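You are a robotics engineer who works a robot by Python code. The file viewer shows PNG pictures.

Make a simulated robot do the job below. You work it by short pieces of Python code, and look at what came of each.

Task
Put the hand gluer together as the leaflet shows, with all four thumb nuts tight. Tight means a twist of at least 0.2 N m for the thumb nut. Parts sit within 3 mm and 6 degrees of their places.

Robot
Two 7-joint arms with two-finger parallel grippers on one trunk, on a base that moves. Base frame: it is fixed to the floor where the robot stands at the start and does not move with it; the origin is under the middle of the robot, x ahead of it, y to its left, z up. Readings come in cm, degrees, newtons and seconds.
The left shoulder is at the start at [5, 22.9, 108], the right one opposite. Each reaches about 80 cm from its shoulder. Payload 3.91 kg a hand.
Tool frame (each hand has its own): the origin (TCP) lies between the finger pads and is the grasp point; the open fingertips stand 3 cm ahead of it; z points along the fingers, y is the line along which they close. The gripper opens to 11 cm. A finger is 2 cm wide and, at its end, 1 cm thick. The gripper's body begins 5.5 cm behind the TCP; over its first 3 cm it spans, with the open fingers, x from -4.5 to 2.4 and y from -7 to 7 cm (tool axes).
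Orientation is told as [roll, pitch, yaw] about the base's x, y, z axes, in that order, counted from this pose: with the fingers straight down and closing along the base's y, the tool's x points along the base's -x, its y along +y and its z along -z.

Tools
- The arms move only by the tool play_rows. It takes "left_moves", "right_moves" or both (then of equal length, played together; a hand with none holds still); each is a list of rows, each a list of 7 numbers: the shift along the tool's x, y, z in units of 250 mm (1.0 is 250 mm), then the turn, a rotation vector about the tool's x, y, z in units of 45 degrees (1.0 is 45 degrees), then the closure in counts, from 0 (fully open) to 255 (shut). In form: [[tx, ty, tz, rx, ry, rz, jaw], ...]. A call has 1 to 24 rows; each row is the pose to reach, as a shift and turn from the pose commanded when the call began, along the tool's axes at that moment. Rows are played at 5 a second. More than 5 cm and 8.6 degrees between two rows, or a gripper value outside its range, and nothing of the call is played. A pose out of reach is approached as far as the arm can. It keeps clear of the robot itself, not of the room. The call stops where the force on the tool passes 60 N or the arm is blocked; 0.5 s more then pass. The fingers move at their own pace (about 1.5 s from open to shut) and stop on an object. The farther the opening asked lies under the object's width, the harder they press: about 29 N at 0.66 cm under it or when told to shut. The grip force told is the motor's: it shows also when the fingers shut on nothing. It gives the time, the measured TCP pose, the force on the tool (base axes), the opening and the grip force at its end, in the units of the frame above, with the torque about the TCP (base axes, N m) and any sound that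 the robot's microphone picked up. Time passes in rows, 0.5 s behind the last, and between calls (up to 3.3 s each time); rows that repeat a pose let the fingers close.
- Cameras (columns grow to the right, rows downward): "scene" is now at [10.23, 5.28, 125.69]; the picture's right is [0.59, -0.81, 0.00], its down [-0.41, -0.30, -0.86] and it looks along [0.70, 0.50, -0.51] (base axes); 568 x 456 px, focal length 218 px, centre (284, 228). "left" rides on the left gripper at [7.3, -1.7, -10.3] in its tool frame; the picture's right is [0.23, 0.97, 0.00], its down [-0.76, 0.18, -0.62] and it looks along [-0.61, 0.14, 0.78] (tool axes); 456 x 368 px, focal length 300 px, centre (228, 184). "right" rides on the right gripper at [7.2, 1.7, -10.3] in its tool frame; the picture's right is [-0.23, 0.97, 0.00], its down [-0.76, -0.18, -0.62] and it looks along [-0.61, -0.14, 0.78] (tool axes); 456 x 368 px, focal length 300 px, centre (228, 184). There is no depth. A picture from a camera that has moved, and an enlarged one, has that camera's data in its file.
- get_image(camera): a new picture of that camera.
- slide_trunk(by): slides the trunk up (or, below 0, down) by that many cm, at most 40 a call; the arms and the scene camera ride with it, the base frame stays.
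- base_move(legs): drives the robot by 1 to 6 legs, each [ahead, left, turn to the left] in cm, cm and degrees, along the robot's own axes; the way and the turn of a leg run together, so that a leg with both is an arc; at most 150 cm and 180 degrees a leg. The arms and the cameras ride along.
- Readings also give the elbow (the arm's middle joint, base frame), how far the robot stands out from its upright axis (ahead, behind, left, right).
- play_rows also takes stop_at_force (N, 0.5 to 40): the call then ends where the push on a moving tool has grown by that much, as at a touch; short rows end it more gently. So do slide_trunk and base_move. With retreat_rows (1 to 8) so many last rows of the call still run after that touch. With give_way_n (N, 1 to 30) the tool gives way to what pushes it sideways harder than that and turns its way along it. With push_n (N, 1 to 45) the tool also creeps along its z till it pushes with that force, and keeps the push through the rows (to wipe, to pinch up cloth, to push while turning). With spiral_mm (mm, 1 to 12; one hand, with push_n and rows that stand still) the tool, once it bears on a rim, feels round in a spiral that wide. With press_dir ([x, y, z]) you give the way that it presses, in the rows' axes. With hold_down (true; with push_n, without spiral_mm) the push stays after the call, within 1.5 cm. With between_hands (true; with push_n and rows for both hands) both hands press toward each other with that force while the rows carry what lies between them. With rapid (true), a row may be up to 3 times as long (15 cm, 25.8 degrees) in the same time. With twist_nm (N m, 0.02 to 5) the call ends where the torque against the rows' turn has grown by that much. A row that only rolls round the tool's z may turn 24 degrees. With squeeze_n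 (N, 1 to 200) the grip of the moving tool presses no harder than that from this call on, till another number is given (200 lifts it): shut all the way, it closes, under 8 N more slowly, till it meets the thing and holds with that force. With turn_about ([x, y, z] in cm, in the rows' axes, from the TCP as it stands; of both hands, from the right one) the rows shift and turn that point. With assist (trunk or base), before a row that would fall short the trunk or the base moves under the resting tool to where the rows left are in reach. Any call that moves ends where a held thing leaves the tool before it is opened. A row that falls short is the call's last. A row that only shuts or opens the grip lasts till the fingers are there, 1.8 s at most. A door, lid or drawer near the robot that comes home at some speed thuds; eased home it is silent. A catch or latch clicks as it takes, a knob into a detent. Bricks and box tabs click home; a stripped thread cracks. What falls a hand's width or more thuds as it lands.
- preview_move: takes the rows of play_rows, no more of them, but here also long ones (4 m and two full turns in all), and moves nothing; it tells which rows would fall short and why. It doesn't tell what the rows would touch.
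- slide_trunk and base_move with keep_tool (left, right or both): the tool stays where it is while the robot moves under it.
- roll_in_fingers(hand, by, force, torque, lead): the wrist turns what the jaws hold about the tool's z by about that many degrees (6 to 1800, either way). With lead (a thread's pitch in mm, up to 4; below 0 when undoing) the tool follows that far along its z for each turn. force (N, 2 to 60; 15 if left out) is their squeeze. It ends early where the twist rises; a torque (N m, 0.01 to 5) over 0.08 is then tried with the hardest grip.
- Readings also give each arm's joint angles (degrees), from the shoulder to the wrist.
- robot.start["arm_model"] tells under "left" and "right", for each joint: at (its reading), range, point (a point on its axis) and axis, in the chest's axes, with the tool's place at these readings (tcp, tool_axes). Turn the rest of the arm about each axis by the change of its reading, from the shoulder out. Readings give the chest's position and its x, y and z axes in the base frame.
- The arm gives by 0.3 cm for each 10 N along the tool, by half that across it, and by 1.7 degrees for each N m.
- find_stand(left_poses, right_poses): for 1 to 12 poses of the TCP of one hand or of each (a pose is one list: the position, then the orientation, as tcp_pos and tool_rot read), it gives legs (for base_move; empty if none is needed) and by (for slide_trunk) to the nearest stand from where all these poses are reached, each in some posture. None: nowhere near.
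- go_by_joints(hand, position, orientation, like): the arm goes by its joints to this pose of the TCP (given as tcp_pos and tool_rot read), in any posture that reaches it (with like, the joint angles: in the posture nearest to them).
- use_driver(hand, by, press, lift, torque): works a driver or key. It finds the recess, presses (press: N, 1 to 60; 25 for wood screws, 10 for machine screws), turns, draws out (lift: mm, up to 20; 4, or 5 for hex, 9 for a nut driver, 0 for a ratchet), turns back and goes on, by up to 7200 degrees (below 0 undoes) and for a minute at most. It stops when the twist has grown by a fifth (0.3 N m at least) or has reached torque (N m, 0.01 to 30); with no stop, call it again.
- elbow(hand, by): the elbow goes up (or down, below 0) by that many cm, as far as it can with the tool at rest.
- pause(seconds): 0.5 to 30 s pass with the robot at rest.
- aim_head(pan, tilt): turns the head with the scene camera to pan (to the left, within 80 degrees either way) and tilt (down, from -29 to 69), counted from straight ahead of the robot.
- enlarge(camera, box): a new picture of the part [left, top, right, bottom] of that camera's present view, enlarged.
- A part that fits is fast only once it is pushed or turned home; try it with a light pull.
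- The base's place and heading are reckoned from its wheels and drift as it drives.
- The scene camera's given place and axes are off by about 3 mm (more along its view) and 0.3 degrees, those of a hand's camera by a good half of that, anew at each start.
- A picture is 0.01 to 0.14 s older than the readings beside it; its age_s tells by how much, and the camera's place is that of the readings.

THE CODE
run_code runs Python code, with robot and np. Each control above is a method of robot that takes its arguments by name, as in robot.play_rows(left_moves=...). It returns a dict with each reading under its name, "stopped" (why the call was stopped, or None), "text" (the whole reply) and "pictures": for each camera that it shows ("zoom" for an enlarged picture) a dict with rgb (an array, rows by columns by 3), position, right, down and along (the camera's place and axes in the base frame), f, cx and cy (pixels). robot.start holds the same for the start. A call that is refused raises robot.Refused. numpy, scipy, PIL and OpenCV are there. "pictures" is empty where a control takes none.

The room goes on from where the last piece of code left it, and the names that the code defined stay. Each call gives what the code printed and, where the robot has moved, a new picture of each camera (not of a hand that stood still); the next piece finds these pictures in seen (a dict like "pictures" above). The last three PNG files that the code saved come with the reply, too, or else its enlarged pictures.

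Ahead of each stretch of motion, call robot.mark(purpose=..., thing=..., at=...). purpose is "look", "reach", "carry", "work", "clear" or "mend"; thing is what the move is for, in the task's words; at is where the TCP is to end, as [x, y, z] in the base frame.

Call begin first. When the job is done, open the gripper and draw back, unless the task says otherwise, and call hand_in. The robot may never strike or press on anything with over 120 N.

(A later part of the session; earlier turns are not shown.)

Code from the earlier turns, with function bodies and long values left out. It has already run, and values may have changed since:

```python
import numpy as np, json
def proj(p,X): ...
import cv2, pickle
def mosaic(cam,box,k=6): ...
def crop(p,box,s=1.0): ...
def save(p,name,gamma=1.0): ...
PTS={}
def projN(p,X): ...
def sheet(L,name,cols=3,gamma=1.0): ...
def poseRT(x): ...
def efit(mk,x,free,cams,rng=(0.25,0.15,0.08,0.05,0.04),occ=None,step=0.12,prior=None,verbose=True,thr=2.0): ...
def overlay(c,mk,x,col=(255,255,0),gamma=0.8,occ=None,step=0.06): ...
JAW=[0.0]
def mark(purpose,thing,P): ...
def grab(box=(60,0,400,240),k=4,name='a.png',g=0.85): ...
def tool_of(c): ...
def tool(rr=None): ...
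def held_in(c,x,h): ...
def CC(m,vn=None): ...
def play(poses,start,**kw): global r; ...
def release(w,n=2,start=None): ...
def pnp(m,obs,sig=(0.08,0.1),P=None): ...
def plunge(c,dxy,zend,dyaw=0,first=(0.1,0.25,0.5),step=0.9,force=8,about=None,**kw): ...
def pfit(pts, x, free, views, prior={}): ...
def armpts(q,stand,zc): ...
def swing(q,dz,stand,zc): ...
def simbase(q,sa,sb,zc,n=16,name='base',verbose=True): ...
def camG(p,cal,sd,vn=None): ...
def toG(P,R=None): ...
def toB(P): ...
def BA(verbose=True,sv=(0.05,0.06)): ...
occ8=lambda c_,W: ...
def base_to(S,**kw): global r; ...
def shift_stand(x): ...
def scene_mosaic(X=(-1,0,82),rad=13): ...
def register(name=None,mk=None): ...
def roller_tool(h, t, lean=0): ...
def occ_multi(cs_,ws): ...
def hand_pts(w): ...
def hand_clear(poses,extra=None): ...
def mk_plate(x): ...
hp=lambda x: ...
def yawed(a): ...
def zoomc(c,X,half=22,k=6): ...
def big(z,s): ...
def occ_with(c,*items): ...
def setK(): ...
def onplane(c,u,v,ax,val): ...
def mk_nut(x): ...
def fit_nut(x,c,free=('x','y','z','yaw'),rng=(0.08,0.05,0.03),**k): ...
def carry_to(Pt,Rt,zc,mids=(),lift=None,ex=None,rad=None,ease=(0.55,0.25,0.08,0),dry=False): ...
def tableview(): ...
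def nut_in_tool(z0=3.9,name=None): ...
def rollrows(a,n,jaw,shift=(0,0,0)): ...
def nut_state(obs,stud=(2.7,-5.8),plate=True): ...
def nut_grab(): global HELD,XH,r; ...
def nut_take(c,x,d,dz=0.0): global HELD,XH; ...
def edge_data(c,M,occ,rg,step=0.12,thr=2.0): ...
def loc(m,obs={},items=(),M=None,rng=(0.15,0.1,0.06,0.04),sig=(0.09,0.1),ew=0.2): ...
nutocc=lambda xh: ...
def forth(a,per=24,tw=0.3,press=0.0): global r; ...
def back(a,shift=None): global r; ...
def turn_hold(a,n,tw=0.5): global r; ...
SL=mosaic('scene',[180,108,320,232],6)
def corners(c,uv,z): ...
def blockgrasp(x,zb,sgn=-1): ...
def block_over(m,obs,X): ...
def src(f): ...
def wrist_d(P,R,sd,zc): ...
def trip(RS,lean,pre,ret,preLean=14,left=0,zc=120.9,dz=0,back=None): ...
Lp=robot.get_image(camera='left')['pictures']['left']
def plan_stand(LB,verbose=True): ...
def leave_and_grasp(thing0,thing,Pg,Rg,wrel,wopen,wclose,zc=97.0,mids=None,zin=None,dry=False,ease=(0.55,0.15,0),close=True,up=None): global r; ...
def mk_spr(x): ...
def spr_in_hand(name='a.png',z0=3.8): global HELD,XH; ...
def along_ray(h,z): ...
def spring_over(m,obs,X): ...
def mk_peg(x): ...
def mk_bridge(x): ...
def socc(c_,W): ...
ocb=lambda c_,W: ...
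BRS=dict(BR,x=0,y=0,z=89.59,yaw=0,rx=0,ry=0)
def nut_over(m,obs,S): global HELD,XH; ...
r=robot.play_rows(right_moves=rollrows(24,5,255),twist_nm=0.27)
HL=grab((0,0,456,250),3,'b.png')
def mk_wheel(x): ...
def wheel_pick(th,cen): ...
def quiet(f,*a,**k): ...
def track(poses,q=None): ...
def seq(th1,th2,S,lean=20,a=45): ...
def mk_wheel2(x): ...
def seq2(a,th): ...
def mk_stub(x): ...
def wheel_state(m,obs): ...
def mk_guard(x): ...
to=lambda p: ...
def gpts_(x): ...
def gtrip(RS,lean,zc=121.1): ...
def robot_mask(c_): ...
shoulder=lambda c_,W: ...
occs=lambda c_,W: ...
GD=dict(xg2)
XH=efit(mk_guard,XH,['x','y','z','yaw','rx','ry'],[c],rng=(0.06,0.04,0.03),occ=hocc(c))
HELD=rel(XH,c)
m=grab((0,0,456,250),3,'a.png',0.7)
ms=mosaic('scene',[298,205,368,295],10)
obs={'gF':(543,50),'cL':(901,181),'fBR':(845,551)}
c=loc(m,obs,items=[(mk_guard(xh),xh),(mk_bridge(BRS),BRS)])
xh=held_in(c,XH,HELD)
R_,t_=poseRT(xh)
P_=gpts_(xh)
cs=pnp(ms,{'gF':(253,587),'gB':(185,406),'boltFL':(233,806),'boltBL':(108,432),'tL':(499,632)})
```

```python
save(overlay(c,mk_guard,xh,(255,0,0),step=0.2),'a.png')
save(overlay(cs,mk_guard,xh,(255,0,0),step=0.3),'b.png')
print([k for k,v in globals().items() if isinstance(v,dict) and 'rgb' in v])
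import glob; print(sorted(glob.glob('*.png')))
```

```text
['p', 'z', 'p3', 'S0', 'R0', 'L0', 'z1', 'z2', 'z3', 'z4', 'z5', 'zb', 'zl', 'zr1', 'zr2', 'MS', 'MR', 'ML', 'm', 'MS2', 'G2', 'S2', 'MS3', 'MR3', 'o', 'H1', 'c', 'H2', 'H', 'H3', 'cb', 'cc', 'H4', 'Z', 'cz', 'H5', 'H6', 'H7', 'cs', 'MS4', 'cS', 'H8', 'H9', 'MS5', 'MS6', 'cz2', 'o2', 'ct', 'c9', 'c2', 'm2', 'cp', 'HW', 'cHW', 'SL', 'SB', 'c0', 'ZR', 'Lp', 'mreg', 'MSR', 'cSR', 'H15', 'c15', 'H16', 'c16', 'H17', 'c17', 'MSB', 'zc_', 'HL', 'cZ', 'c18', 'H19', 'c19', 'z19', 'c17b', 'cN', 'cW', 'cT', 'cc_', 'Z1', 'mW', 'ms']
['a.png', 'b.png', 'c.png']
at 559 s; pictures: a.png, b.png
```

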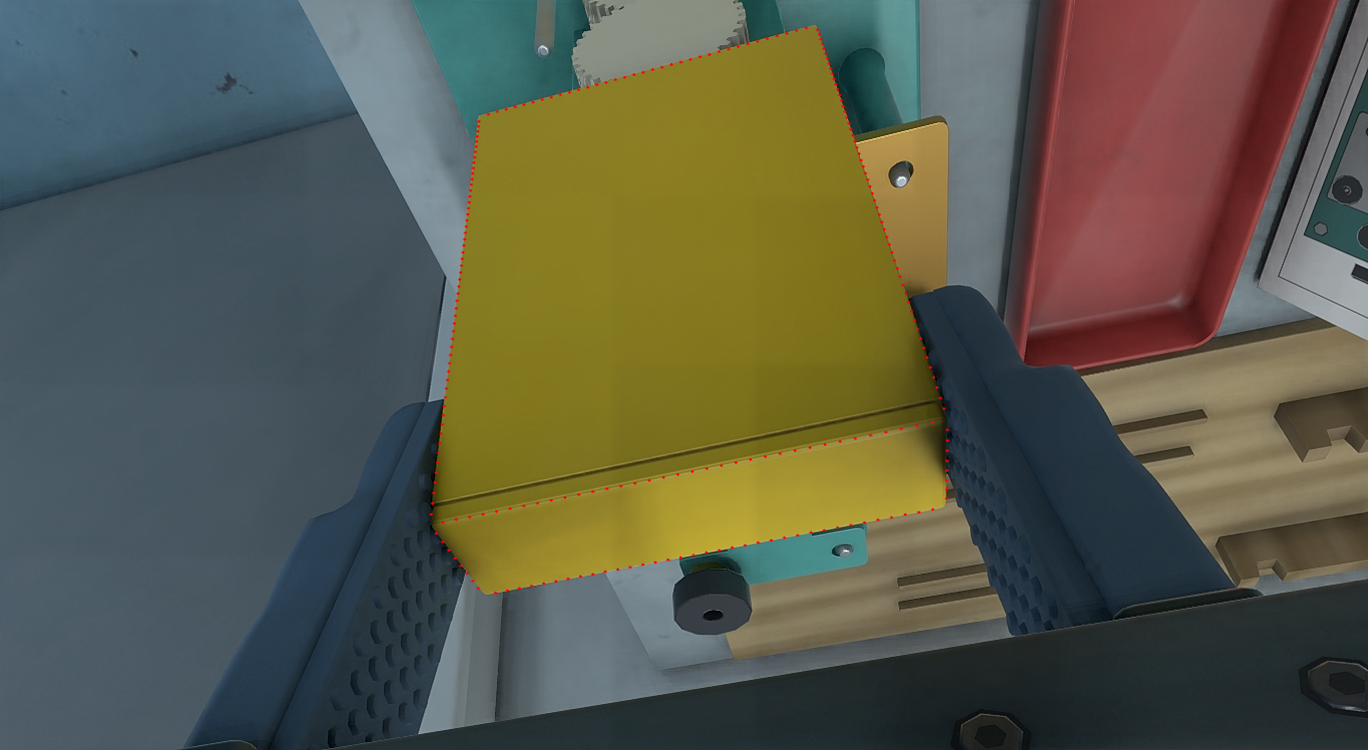

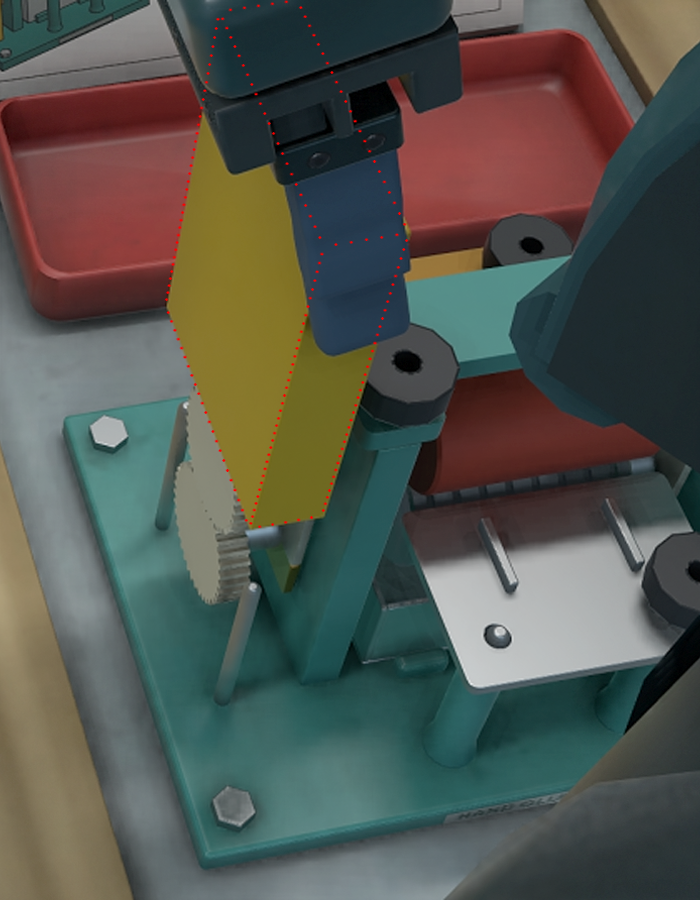

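```python
P0,R0_=tool_of(c)
dxy=(-9.02-xh['x'],0-xh['y'])
zend=P0[2]-(xh['z']-84.0)
print(P0,dxy,zend)
mark('carry','yellow guard',np.array([P0[0]+dxy[0],P0[1]+dxy[1],88.5]))
plunge(c,dxy,zend,dyaw=-xh['yaw'],force=5)
m=mosaic('right',(0,0,456,250),3); save(m,'a.png',0.85)
print(ms['cx'],ms['cy'],ms['f'],ms['rgb'].shape)
sx0=int(round(284-ms['cx']/10)); sy0=int(round(228-ms['cy']/10)); print(sx0,sy0)
ms=mosaic('scene',(sx0,sy0,sx0+70,sy0+90),10); save(ms,'b.png',0.85)
```

```text
[-9.54948395 -0.31030059 99.77133786] (np.float64(-0.09657979293260155), np.float64(0.34590672360225044)) 95.48857754099403
plan: rows 8 clear 12.1 margin 8 reach 27.4 q [  44.   80.  -58.  134. -106.  102.   -7.] elbow [ 94.  50. 116.]
t 561.6 G [-9.59  0.15 95.58] rpy [ -0.  -15.7   0.2] F [0.4, 0.6, -0.1] M [-0.03, 0.01, -0.01] w 7.37 gf 27.6 | stop: None
   q [44.0, 79.9, -57.1, 134.2, -106.0, 101.8, -7.4] elbow [ 93.7  49.6 116.4] chest z 120.87
 ! right joints allow a turn about the tool's z of: [180.0, -160.0]
-140.0 230.0 2183.0 (900, 700, 3)
298 205
at 562 s; pictures: scene, right, a.png, b.png
```

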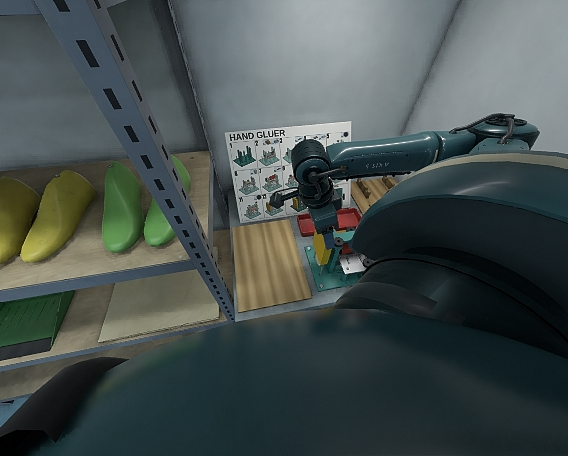

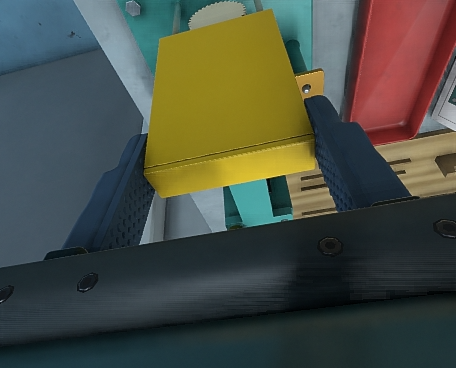

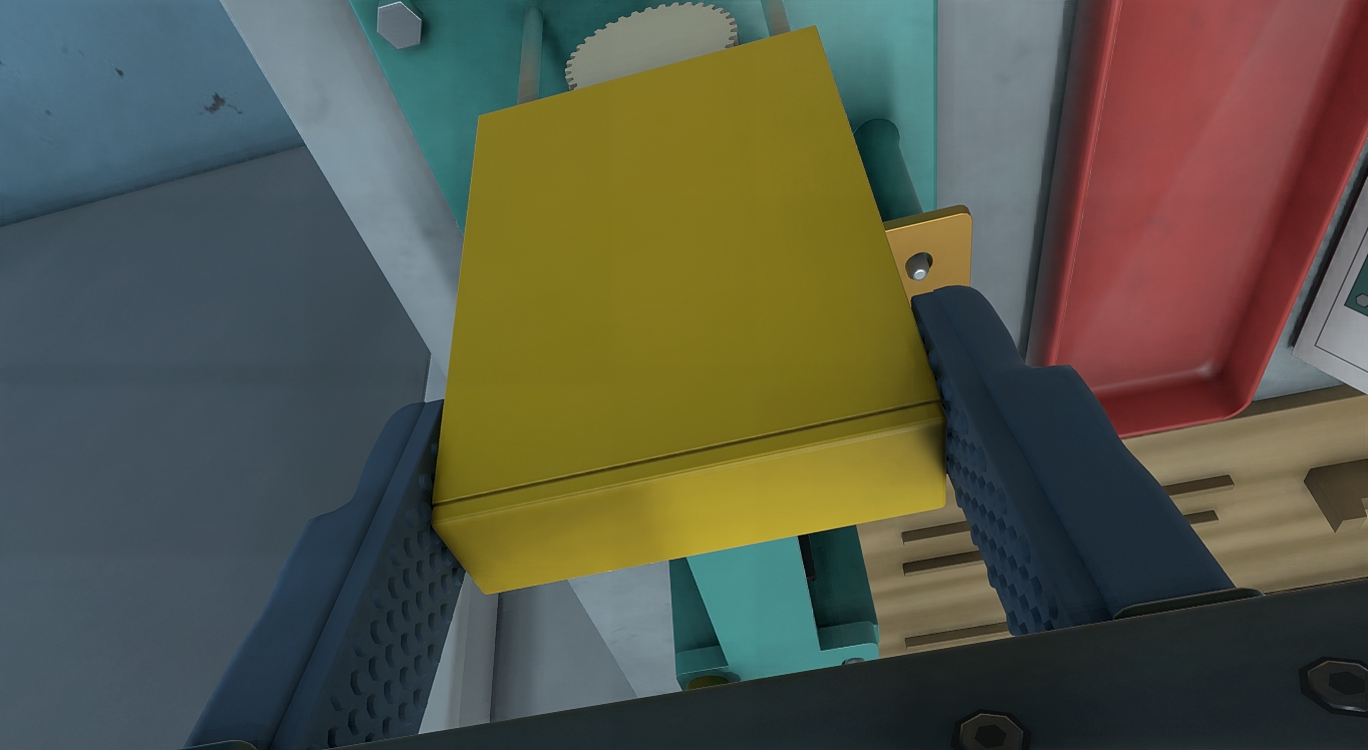

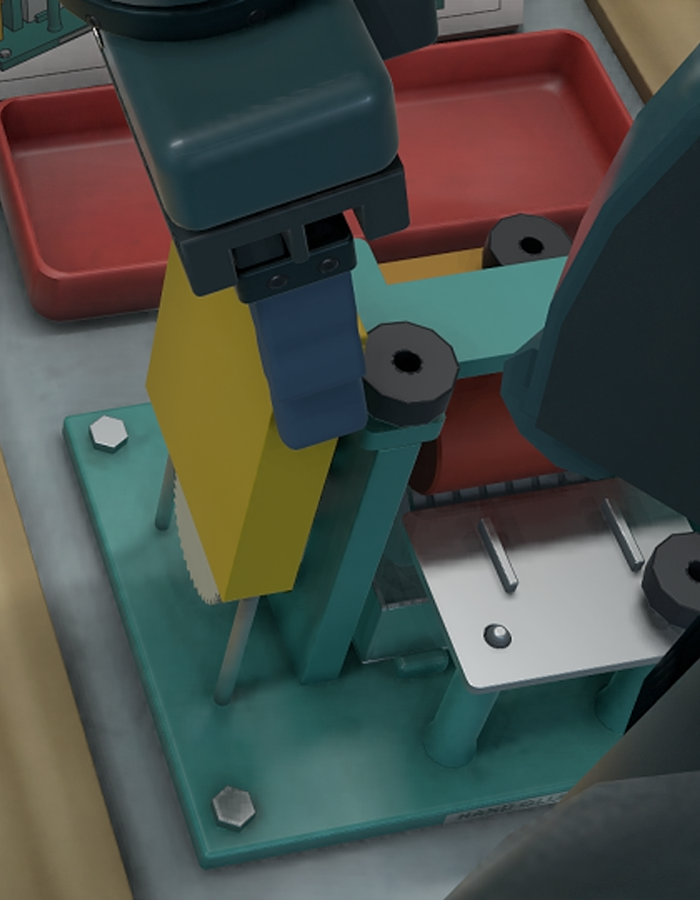

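```python
obs={'boltFL':(398,26),'cL':(919,273)}
c=pnp(m,obs)
xh=held_in(c,XH,HELD)
c=loc(m,obs,items=[(mk_guard(xh),xh),(mk_bridge(BRS),BRS)])
xh=held_in(c,XH,HELD); print({k:round(float(v),3) for k,v in xh.items()})
cs=pnp(ms,{'boltFL':(233,806),'boltBL':(108,432),'tL':(499,632)})
R_,t_=poseRT(xh); P_=gpts_(xh)
for n in ('LF0','LB0','RF0','RB0'): print(n, projN(c,[R_@np.array(P_[n])+t_]).round(0), projN(cs,[R_@np.array(P_[n])+t_]).round(0))
def pinov(c,o):
    a=o['rgb']
    for sy in (-1,1):
        for z in np.arange(77.1,83.6,0.4):
            u=proj(c,np.array([-8.8,3.1*sy,z]))-0.5
            cv2.circle(a,(int(u[0]*16),int(u[1]*16)),16,(0,0,255),-1,cv2.LINE_AA,4)
    return o
save(pinov(c,overlay(c,mk_guard,xh,(255,0,0),step=0.2)),'a.png')
save(big(crop(pinov(cs,overlay(cs,mk_guard,xh,(255,0,0),step=0.3)),(50,330,450,880)),2),'b.png')
```

```text
pnp [-0.06  0.01  0.03 -0.   -0.07  0.08] {'boltFL': [0.3, -0.4], 'cL': [-0.4, 0.5]}
loc [-0.09  0.01  0.03  0.   -0.04  0.1 ] edges 296 med 0.50 {'boltFL': [0.6, -0.4], 'cL': [-0.1, 0.4]}
{'w': 1.934, 'l': 7.368, 'h': 11.243, 'x': -8.969, 'y': 0.022, 'z': 84.069, 'yaw': 0.199, 'rx': -0.171, 'ry': 0.19}
pnp [-0.    0.03 -0.03 -0.03  0.02  0.06] {'boltFL': [-0.4, 0.2], 'boltBL': [0.1, -0.4], 'tL': [0.3, 0.1]}
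LF0 [[480. 117.]] [[222. 601.]]
LB0 [[816.  25.]] [[144. 384.]]
RF0 [[513. 195.]] [[290. 588.]]
RB0 [[826. 114.]] [[208. 374.]]
at 562 s; pictures: a.png, b.png
```

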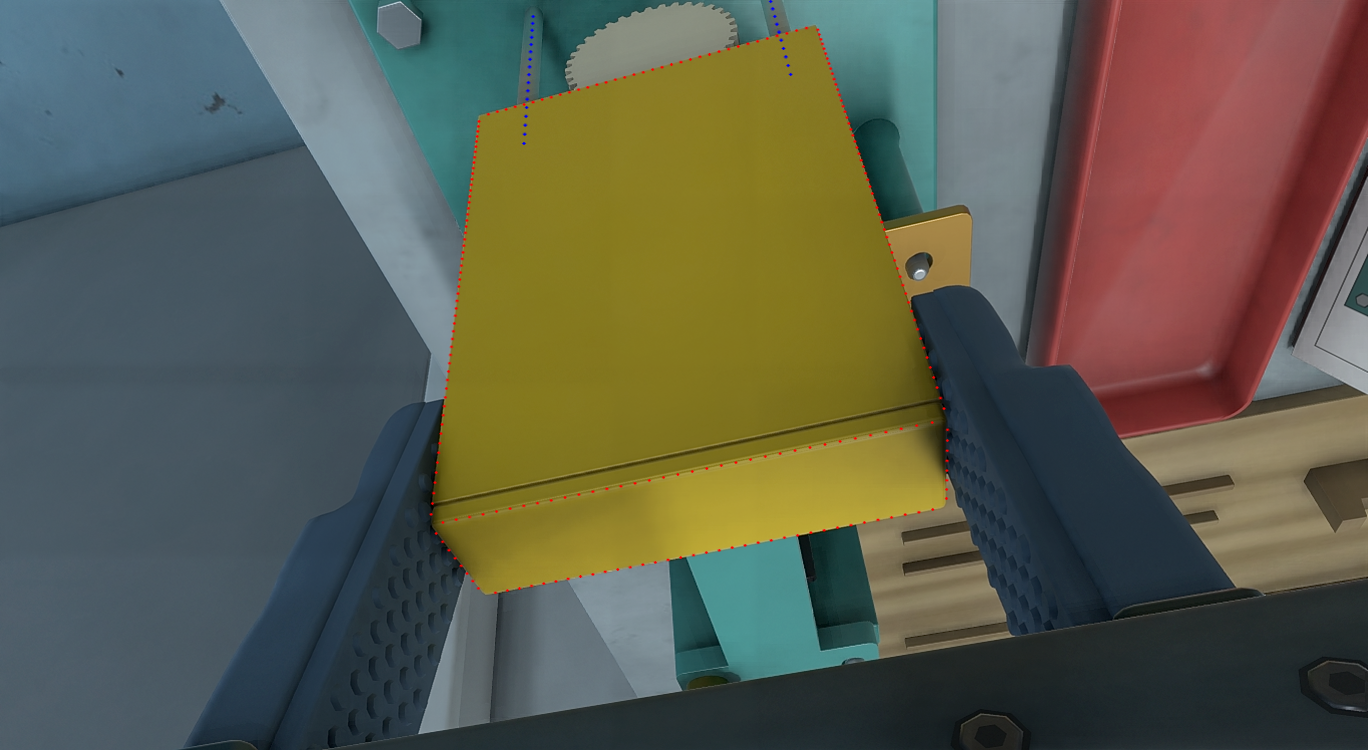

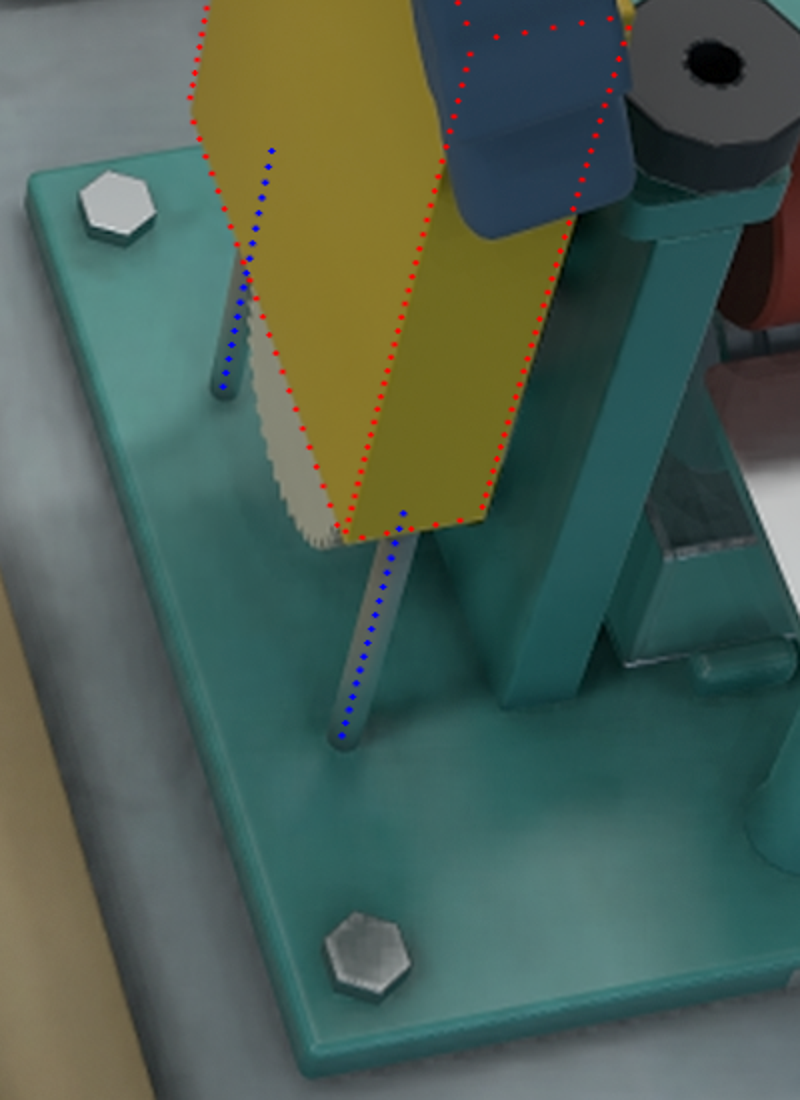

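```python
P0,R0_=tool_of(c)
dxy=(-0.055,-0.01)
zend=P0[2]-(xh['z']-77.05)
print(P0,dxy,zend)
plunge(c,dxy,zend,dyaw=-0.1,first=(0.15,0.4,0.7,1.1),step=0.6,force=6)
m=mosaic('right',(0,0,456,250),3); save(m,'a.png',0.85)
ms=mosaic('scene',(sx0,sy0,sx0+70,sy0+90),10); save(ms,'b.png',0.85)
```

```text
[-9.58198073e+00  4.65707596e-02  9.55579875e+01] (-0.055, -0.01) 88.53930389648956
plan: rows 14 clear 12.1 margin 10 reach 29.9 q [  37.   76.  -63.  129. -117.   94.   -7.] elbow [ 93.  50. 114.]
t 565.6 G [-9.87e+00  3.00e-02  8.87e+01] rpy [ -0.1 -15.9  -0.3] F [0.0, -0.8, -0.8] M [-0.01, -0.07, 0.04] w 7.37 gf 27.9 | stop: stopped in row 14 (right hand): the force on the tool changed by as much as was asked; the commanded pose now lies on the row's line, as far along as the tool got
   q [36.7, 75.8, -62.8, 128.8, -116.9, 94.2, -6.6] elbow [ 92.9  49.8 113.8] chest z 120.87
 ! right joints allow a turn about the tool's z of: [180.0, -160.0]
 ! stopped in row 14 (right hand): the force on the tool changed by as much as was asked; the commanded pose now lies on the row's line, as far along as the tool got
at 566 s; pictures: scene, right, a.png, b.png
```

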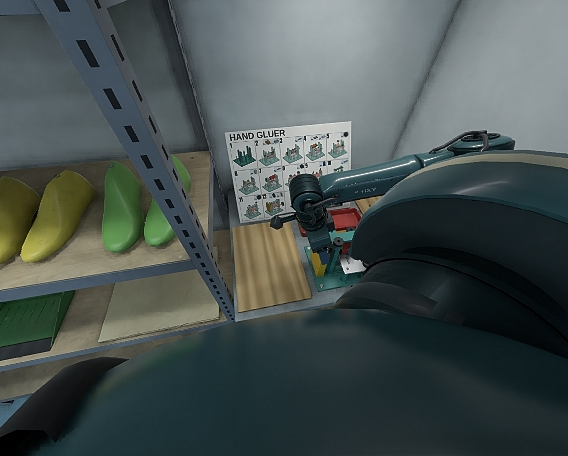

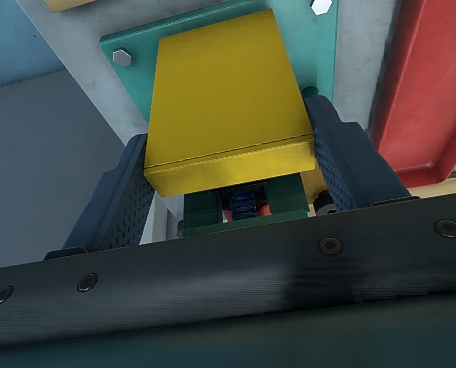

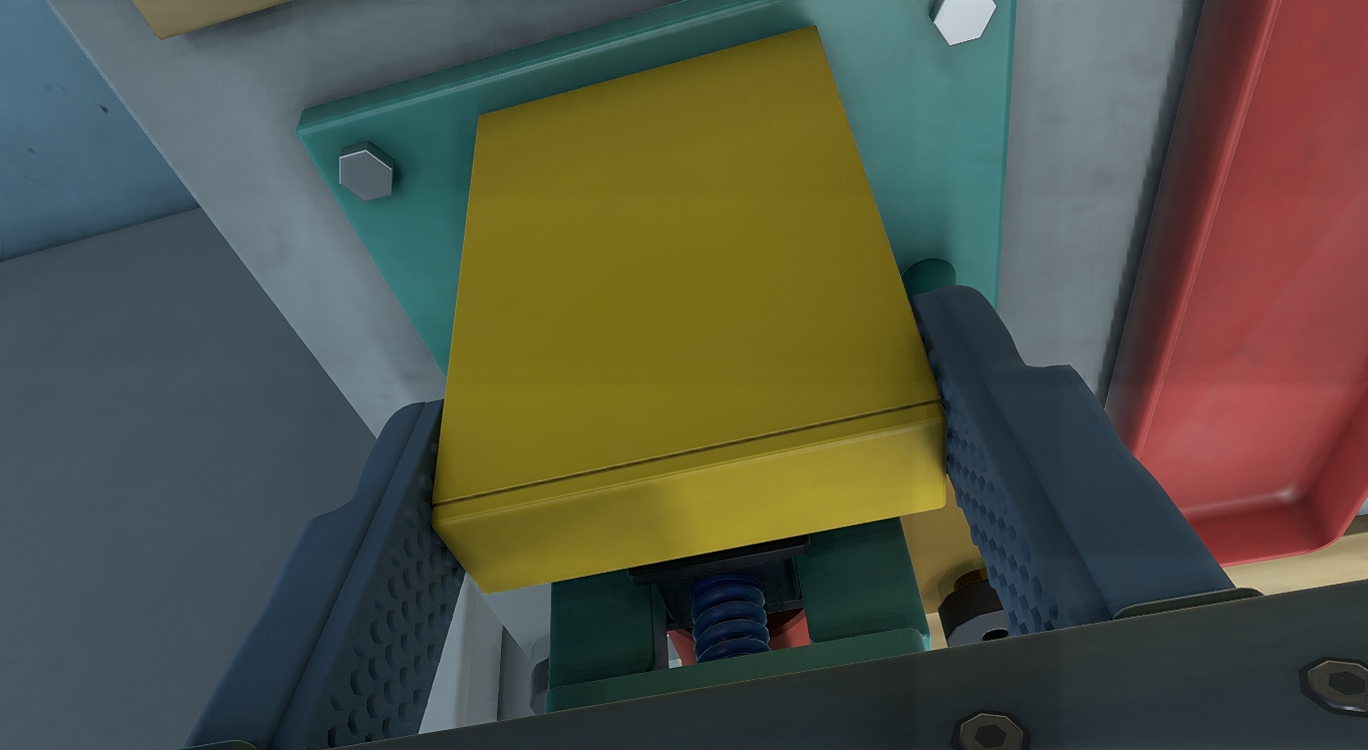

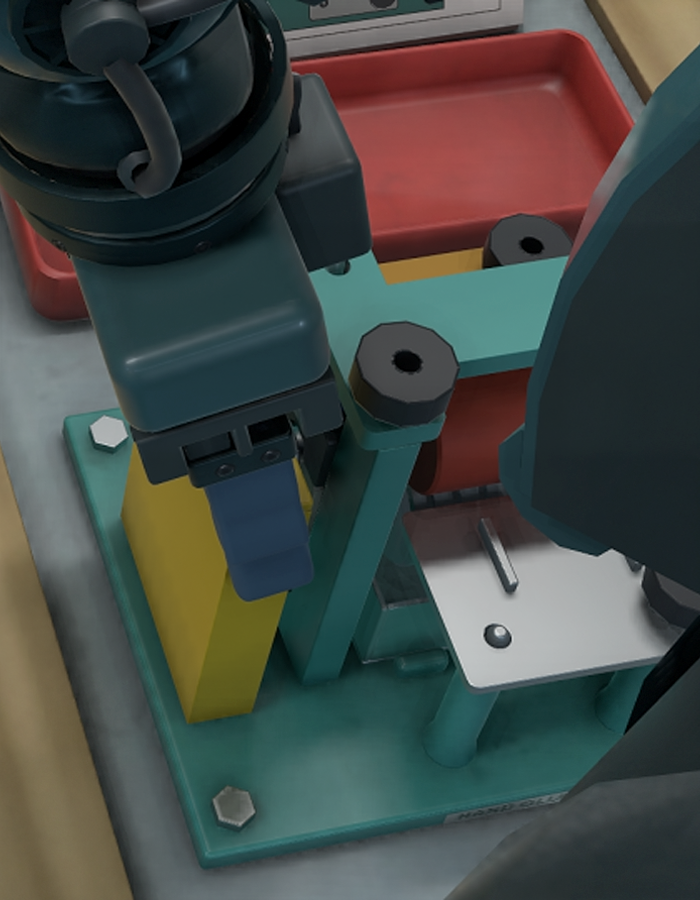

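```python
obs={'boltFL':(365,175),'boltBL':(964,16)}
c=pnp(m,obs)
xh=held_in(c,XH,HELD)
c=loc(m,obs,items=[(mk_guard(xh),xh),(mk_bridge(BRS),BRS)])
xh=held_in(c,XH,HELD); print({k:round(float(v),3) for k,v in xh.items()})
cs=pnp(ms,{'boltFL':(233,806),'boltBL':(108,432),'tL':(499,632)})
R_,t_=poseRT(xh); P_=gpts_(xh)
for n in ('LF0','LB0','RF0','RB0'): print(n, projN(c,[R_@np.array(P_[n])+t_]).round(0), projN(cs,[R_@np.array(P_[n])+t_]).round(0))
xs=pfit(gpts_,xh,['x','y','z'],[(c,{'LF0':(479,116),'LB0':(815,26)}),(cs,{'LF0':(190,723),'RF0':(252,712),'LB0':(121,518)})])
save(overlay(c,mk_guard,xh,(255,0,0),step=0.2),'a.png')
save(big(crop(overlay(cs,mk_guard,xh,(255,0,0),step=0.3),(50,330,450,880)),2),'b.png')
print(r['text'])
```

```text
pnp [ 0.03 -0.01  0.15 -0.01  0.03 -0.01] {'boltFL': [0.3, 0.1], 'boltBL': [-0.2, -0.1]}
loc [ 0.01 -0.    0.13 -0.03  0.06  0.03] edges 304 med 0.53 {'boltFL': [0.4, 0.1], 'boltBL': [-0.5, -0.3]}
{'w': 1.934, 'l': 7.368, 'h': 11.243, 'x': -9.083, 'y': -0.005, 'z': 77.138, 'yaw': -0.125, 'rx': -0.206, 'ry': -0.092}
pnp [-0.    0.03 -0.03 -0.03  0.02  0.06] {'boltFL': [-0.4, 0.2], 'boltBL': [0.1, -0.3], 'tL': [0.2, 0.1]}
LF0 [[480. 117.]] [[186. 722.]]
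LB0 [[816.  25.]] [[119. 514.]]
RF0 [[513. 195.]] [[249. 711.]]
RB0 [[826. 114.]] [[178. 504.]]
{'x': -9.009, 'y': -0.03, 'z': 77.011} [ 1.3  1.  -0.5  0.5 -1.5  1.7 -0.8  1.1 -0.3 -1.5]
time: 565.6
left_tcp_pos: [9.79, 23.84, 126.78]
left_tool_rot: [-0.1, 0.0, 109.5]
left_force: [0.0, -0.2, 0.0]
left_moment: [0.01, -0.02, -0.01]
left_width: 11.0
left_grip_force: 0.1
left_joint angles: [-4.7, 114.2, 39.0, 109.3, 126.1, -110.1, 35.6]
left_elbow: [3.62, -3.65, 134.48]
right_tcp_pos: [77.64, 44.14, 88.68]
right_tool_rot: [0.0, -15.9, -11.2]
right_force: [0.0, -0.8, -0.8]
right_moment: [-0.01, -0.07, 0.04]
right_width: 7.37
right_grip_force: 27.9
right_joint angles: [36.7, 75.8, -62.8, 128.8, -116.9, 94.2, -6.6]
right_elbow: [99.7, 34.35, 113.78]
right joints allow a turn about the tool's z of: [180.0, -160.0]
trunk travel left (down, up): [-42.8, 7.5]
robot x, y, heading: [53.77, 6.16, 109.3]
stands out: [37.1, 29.5, 57.8, 59.1]
chest position: [54.02, 6.33, 120.87]
chest axes: [[-0.332, 0.9433, 0.0001], [-0.9433, -0.332, 0.0], [0.0, -0.0001, 1.0]]
head pan, tilt: [-41.9, 49.9]
stopped in row 14 (right hand): the force on the tool changed by as much as was asked; the commanded pose now lies on the row's line, as far along as the tool got
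at 566 s; pictures: a.png, b.png
```

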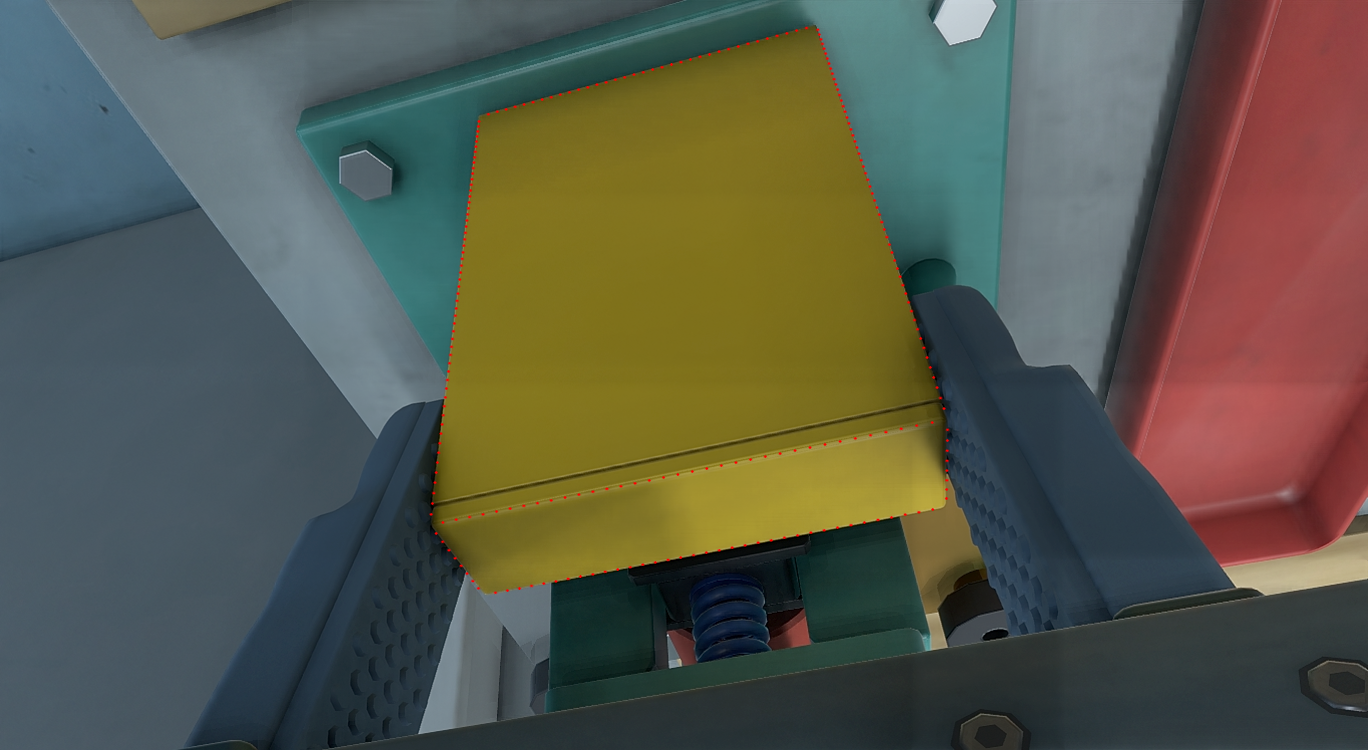

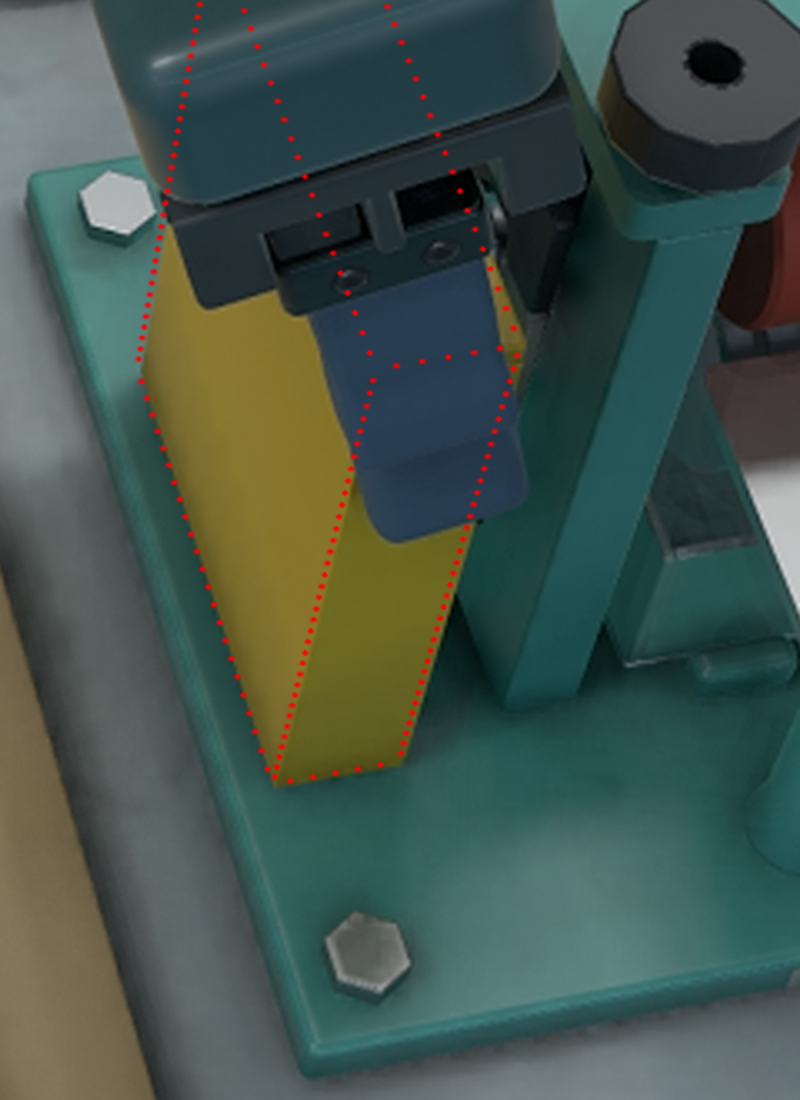

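```python
for k in ['Lp','HL','ML','SL','SB','ZR','MSR','MSB','L0','zl','cZ','HW']:
    v=globals()[k]; print(k,np.asarray(v['rgb']).shape,v.get('cam'))
save(Lp,'a.png'); save(HL,'b.png'); save(SL,'c.png')
```

```text
Lp (368, 456, 3) None
HL (750, 1368, 3) right
ML (800, 680, 3) left
SL (744, 840, 3) scene
SB (680, 1200, 3) scene
ZR (560, 760, 3) scene
MSR (800, 760, 3) scene
MSB (372, 372, 3) scene
L0 (368, 456, 3) None
zl (456, 568, 3) None
cZ (840, 770, 3) scene
HW (800, 1200, 3) right
at 566 s; pictures: a.png, b.png, c.png
```

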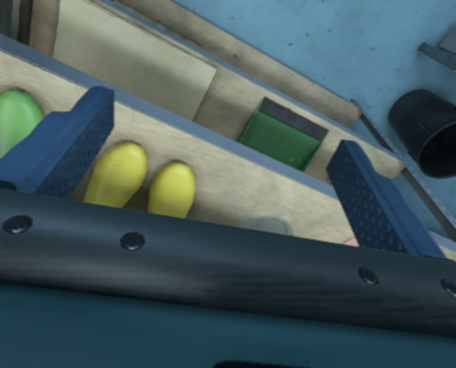

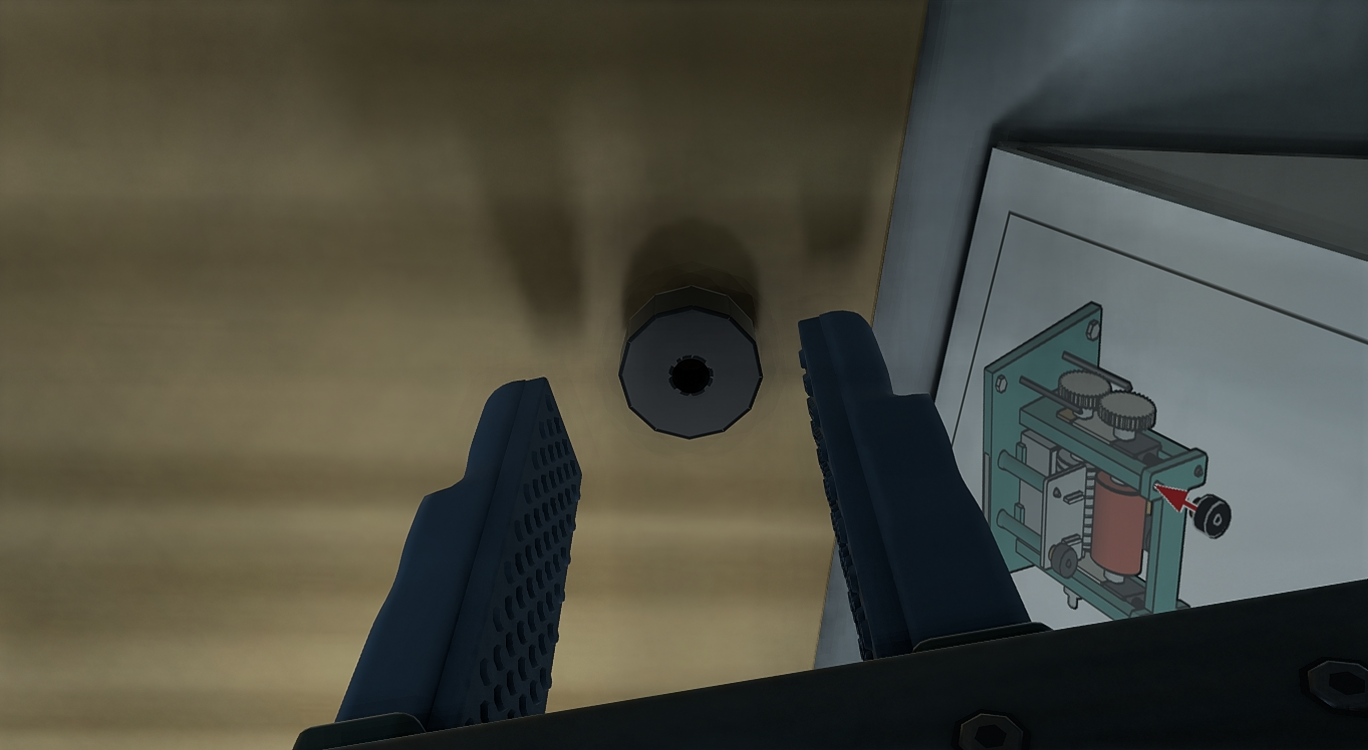

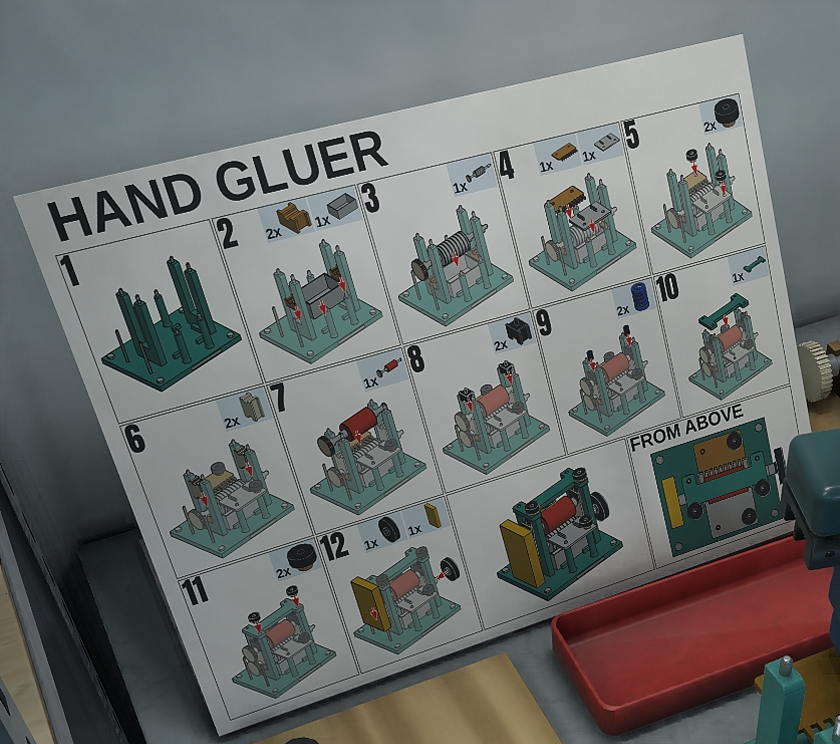

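```python
start=tool()
mark('work','yellow guard',start[0]-np.array([0,0,0.1]))
poses=[(start[0]+np.array([0.03,0,-d]),start[1],JAW[0]) for d in (0.15,0.3,0.42,0.54,0.66,0.78)]
play(poses,start,stop_at_force=15)
print([l for l in r['text'].split('\n') if 'heard' in l or 'sound' in l or 'stopped' in l])
m=mosaic('right',(0,0,456,250),3); save(m,'a.png',0.85)
```

```text
t 567.4 G [-9.75  0.09 88.64] rpy [ -0.  -15.8  -0.3] F [0.2, -1.0, 0.7] M [0.01, -0.06, 0.02] w 7.37 gf 27.0 | stop: stopped in row 6 (right hand): the force on the tool changed by as much as was asked; the commanded pose now lies on the row's line, as far along as the tool got
   q [36.7, 75.8, -62.7, 128.7, -116.9, 94.1, -6.7] elbow [ 92.9  49.8 113.8] chest z 120.86
 ! right joints allow a turn about the tool's z of: [180.0, -160.0]
 ! stopped in row 6 (right hand): the force on the tool changed by as much as was asked; the commanded pose now lies on the row's line, as far along as the tool got
["stopped in row 6 (right hand): the force on the tool changed by as much as was asked; the commanded pose now lies on the row's line, as far along as the tool got"]
at 567 s; pictures: scene, a.png
```

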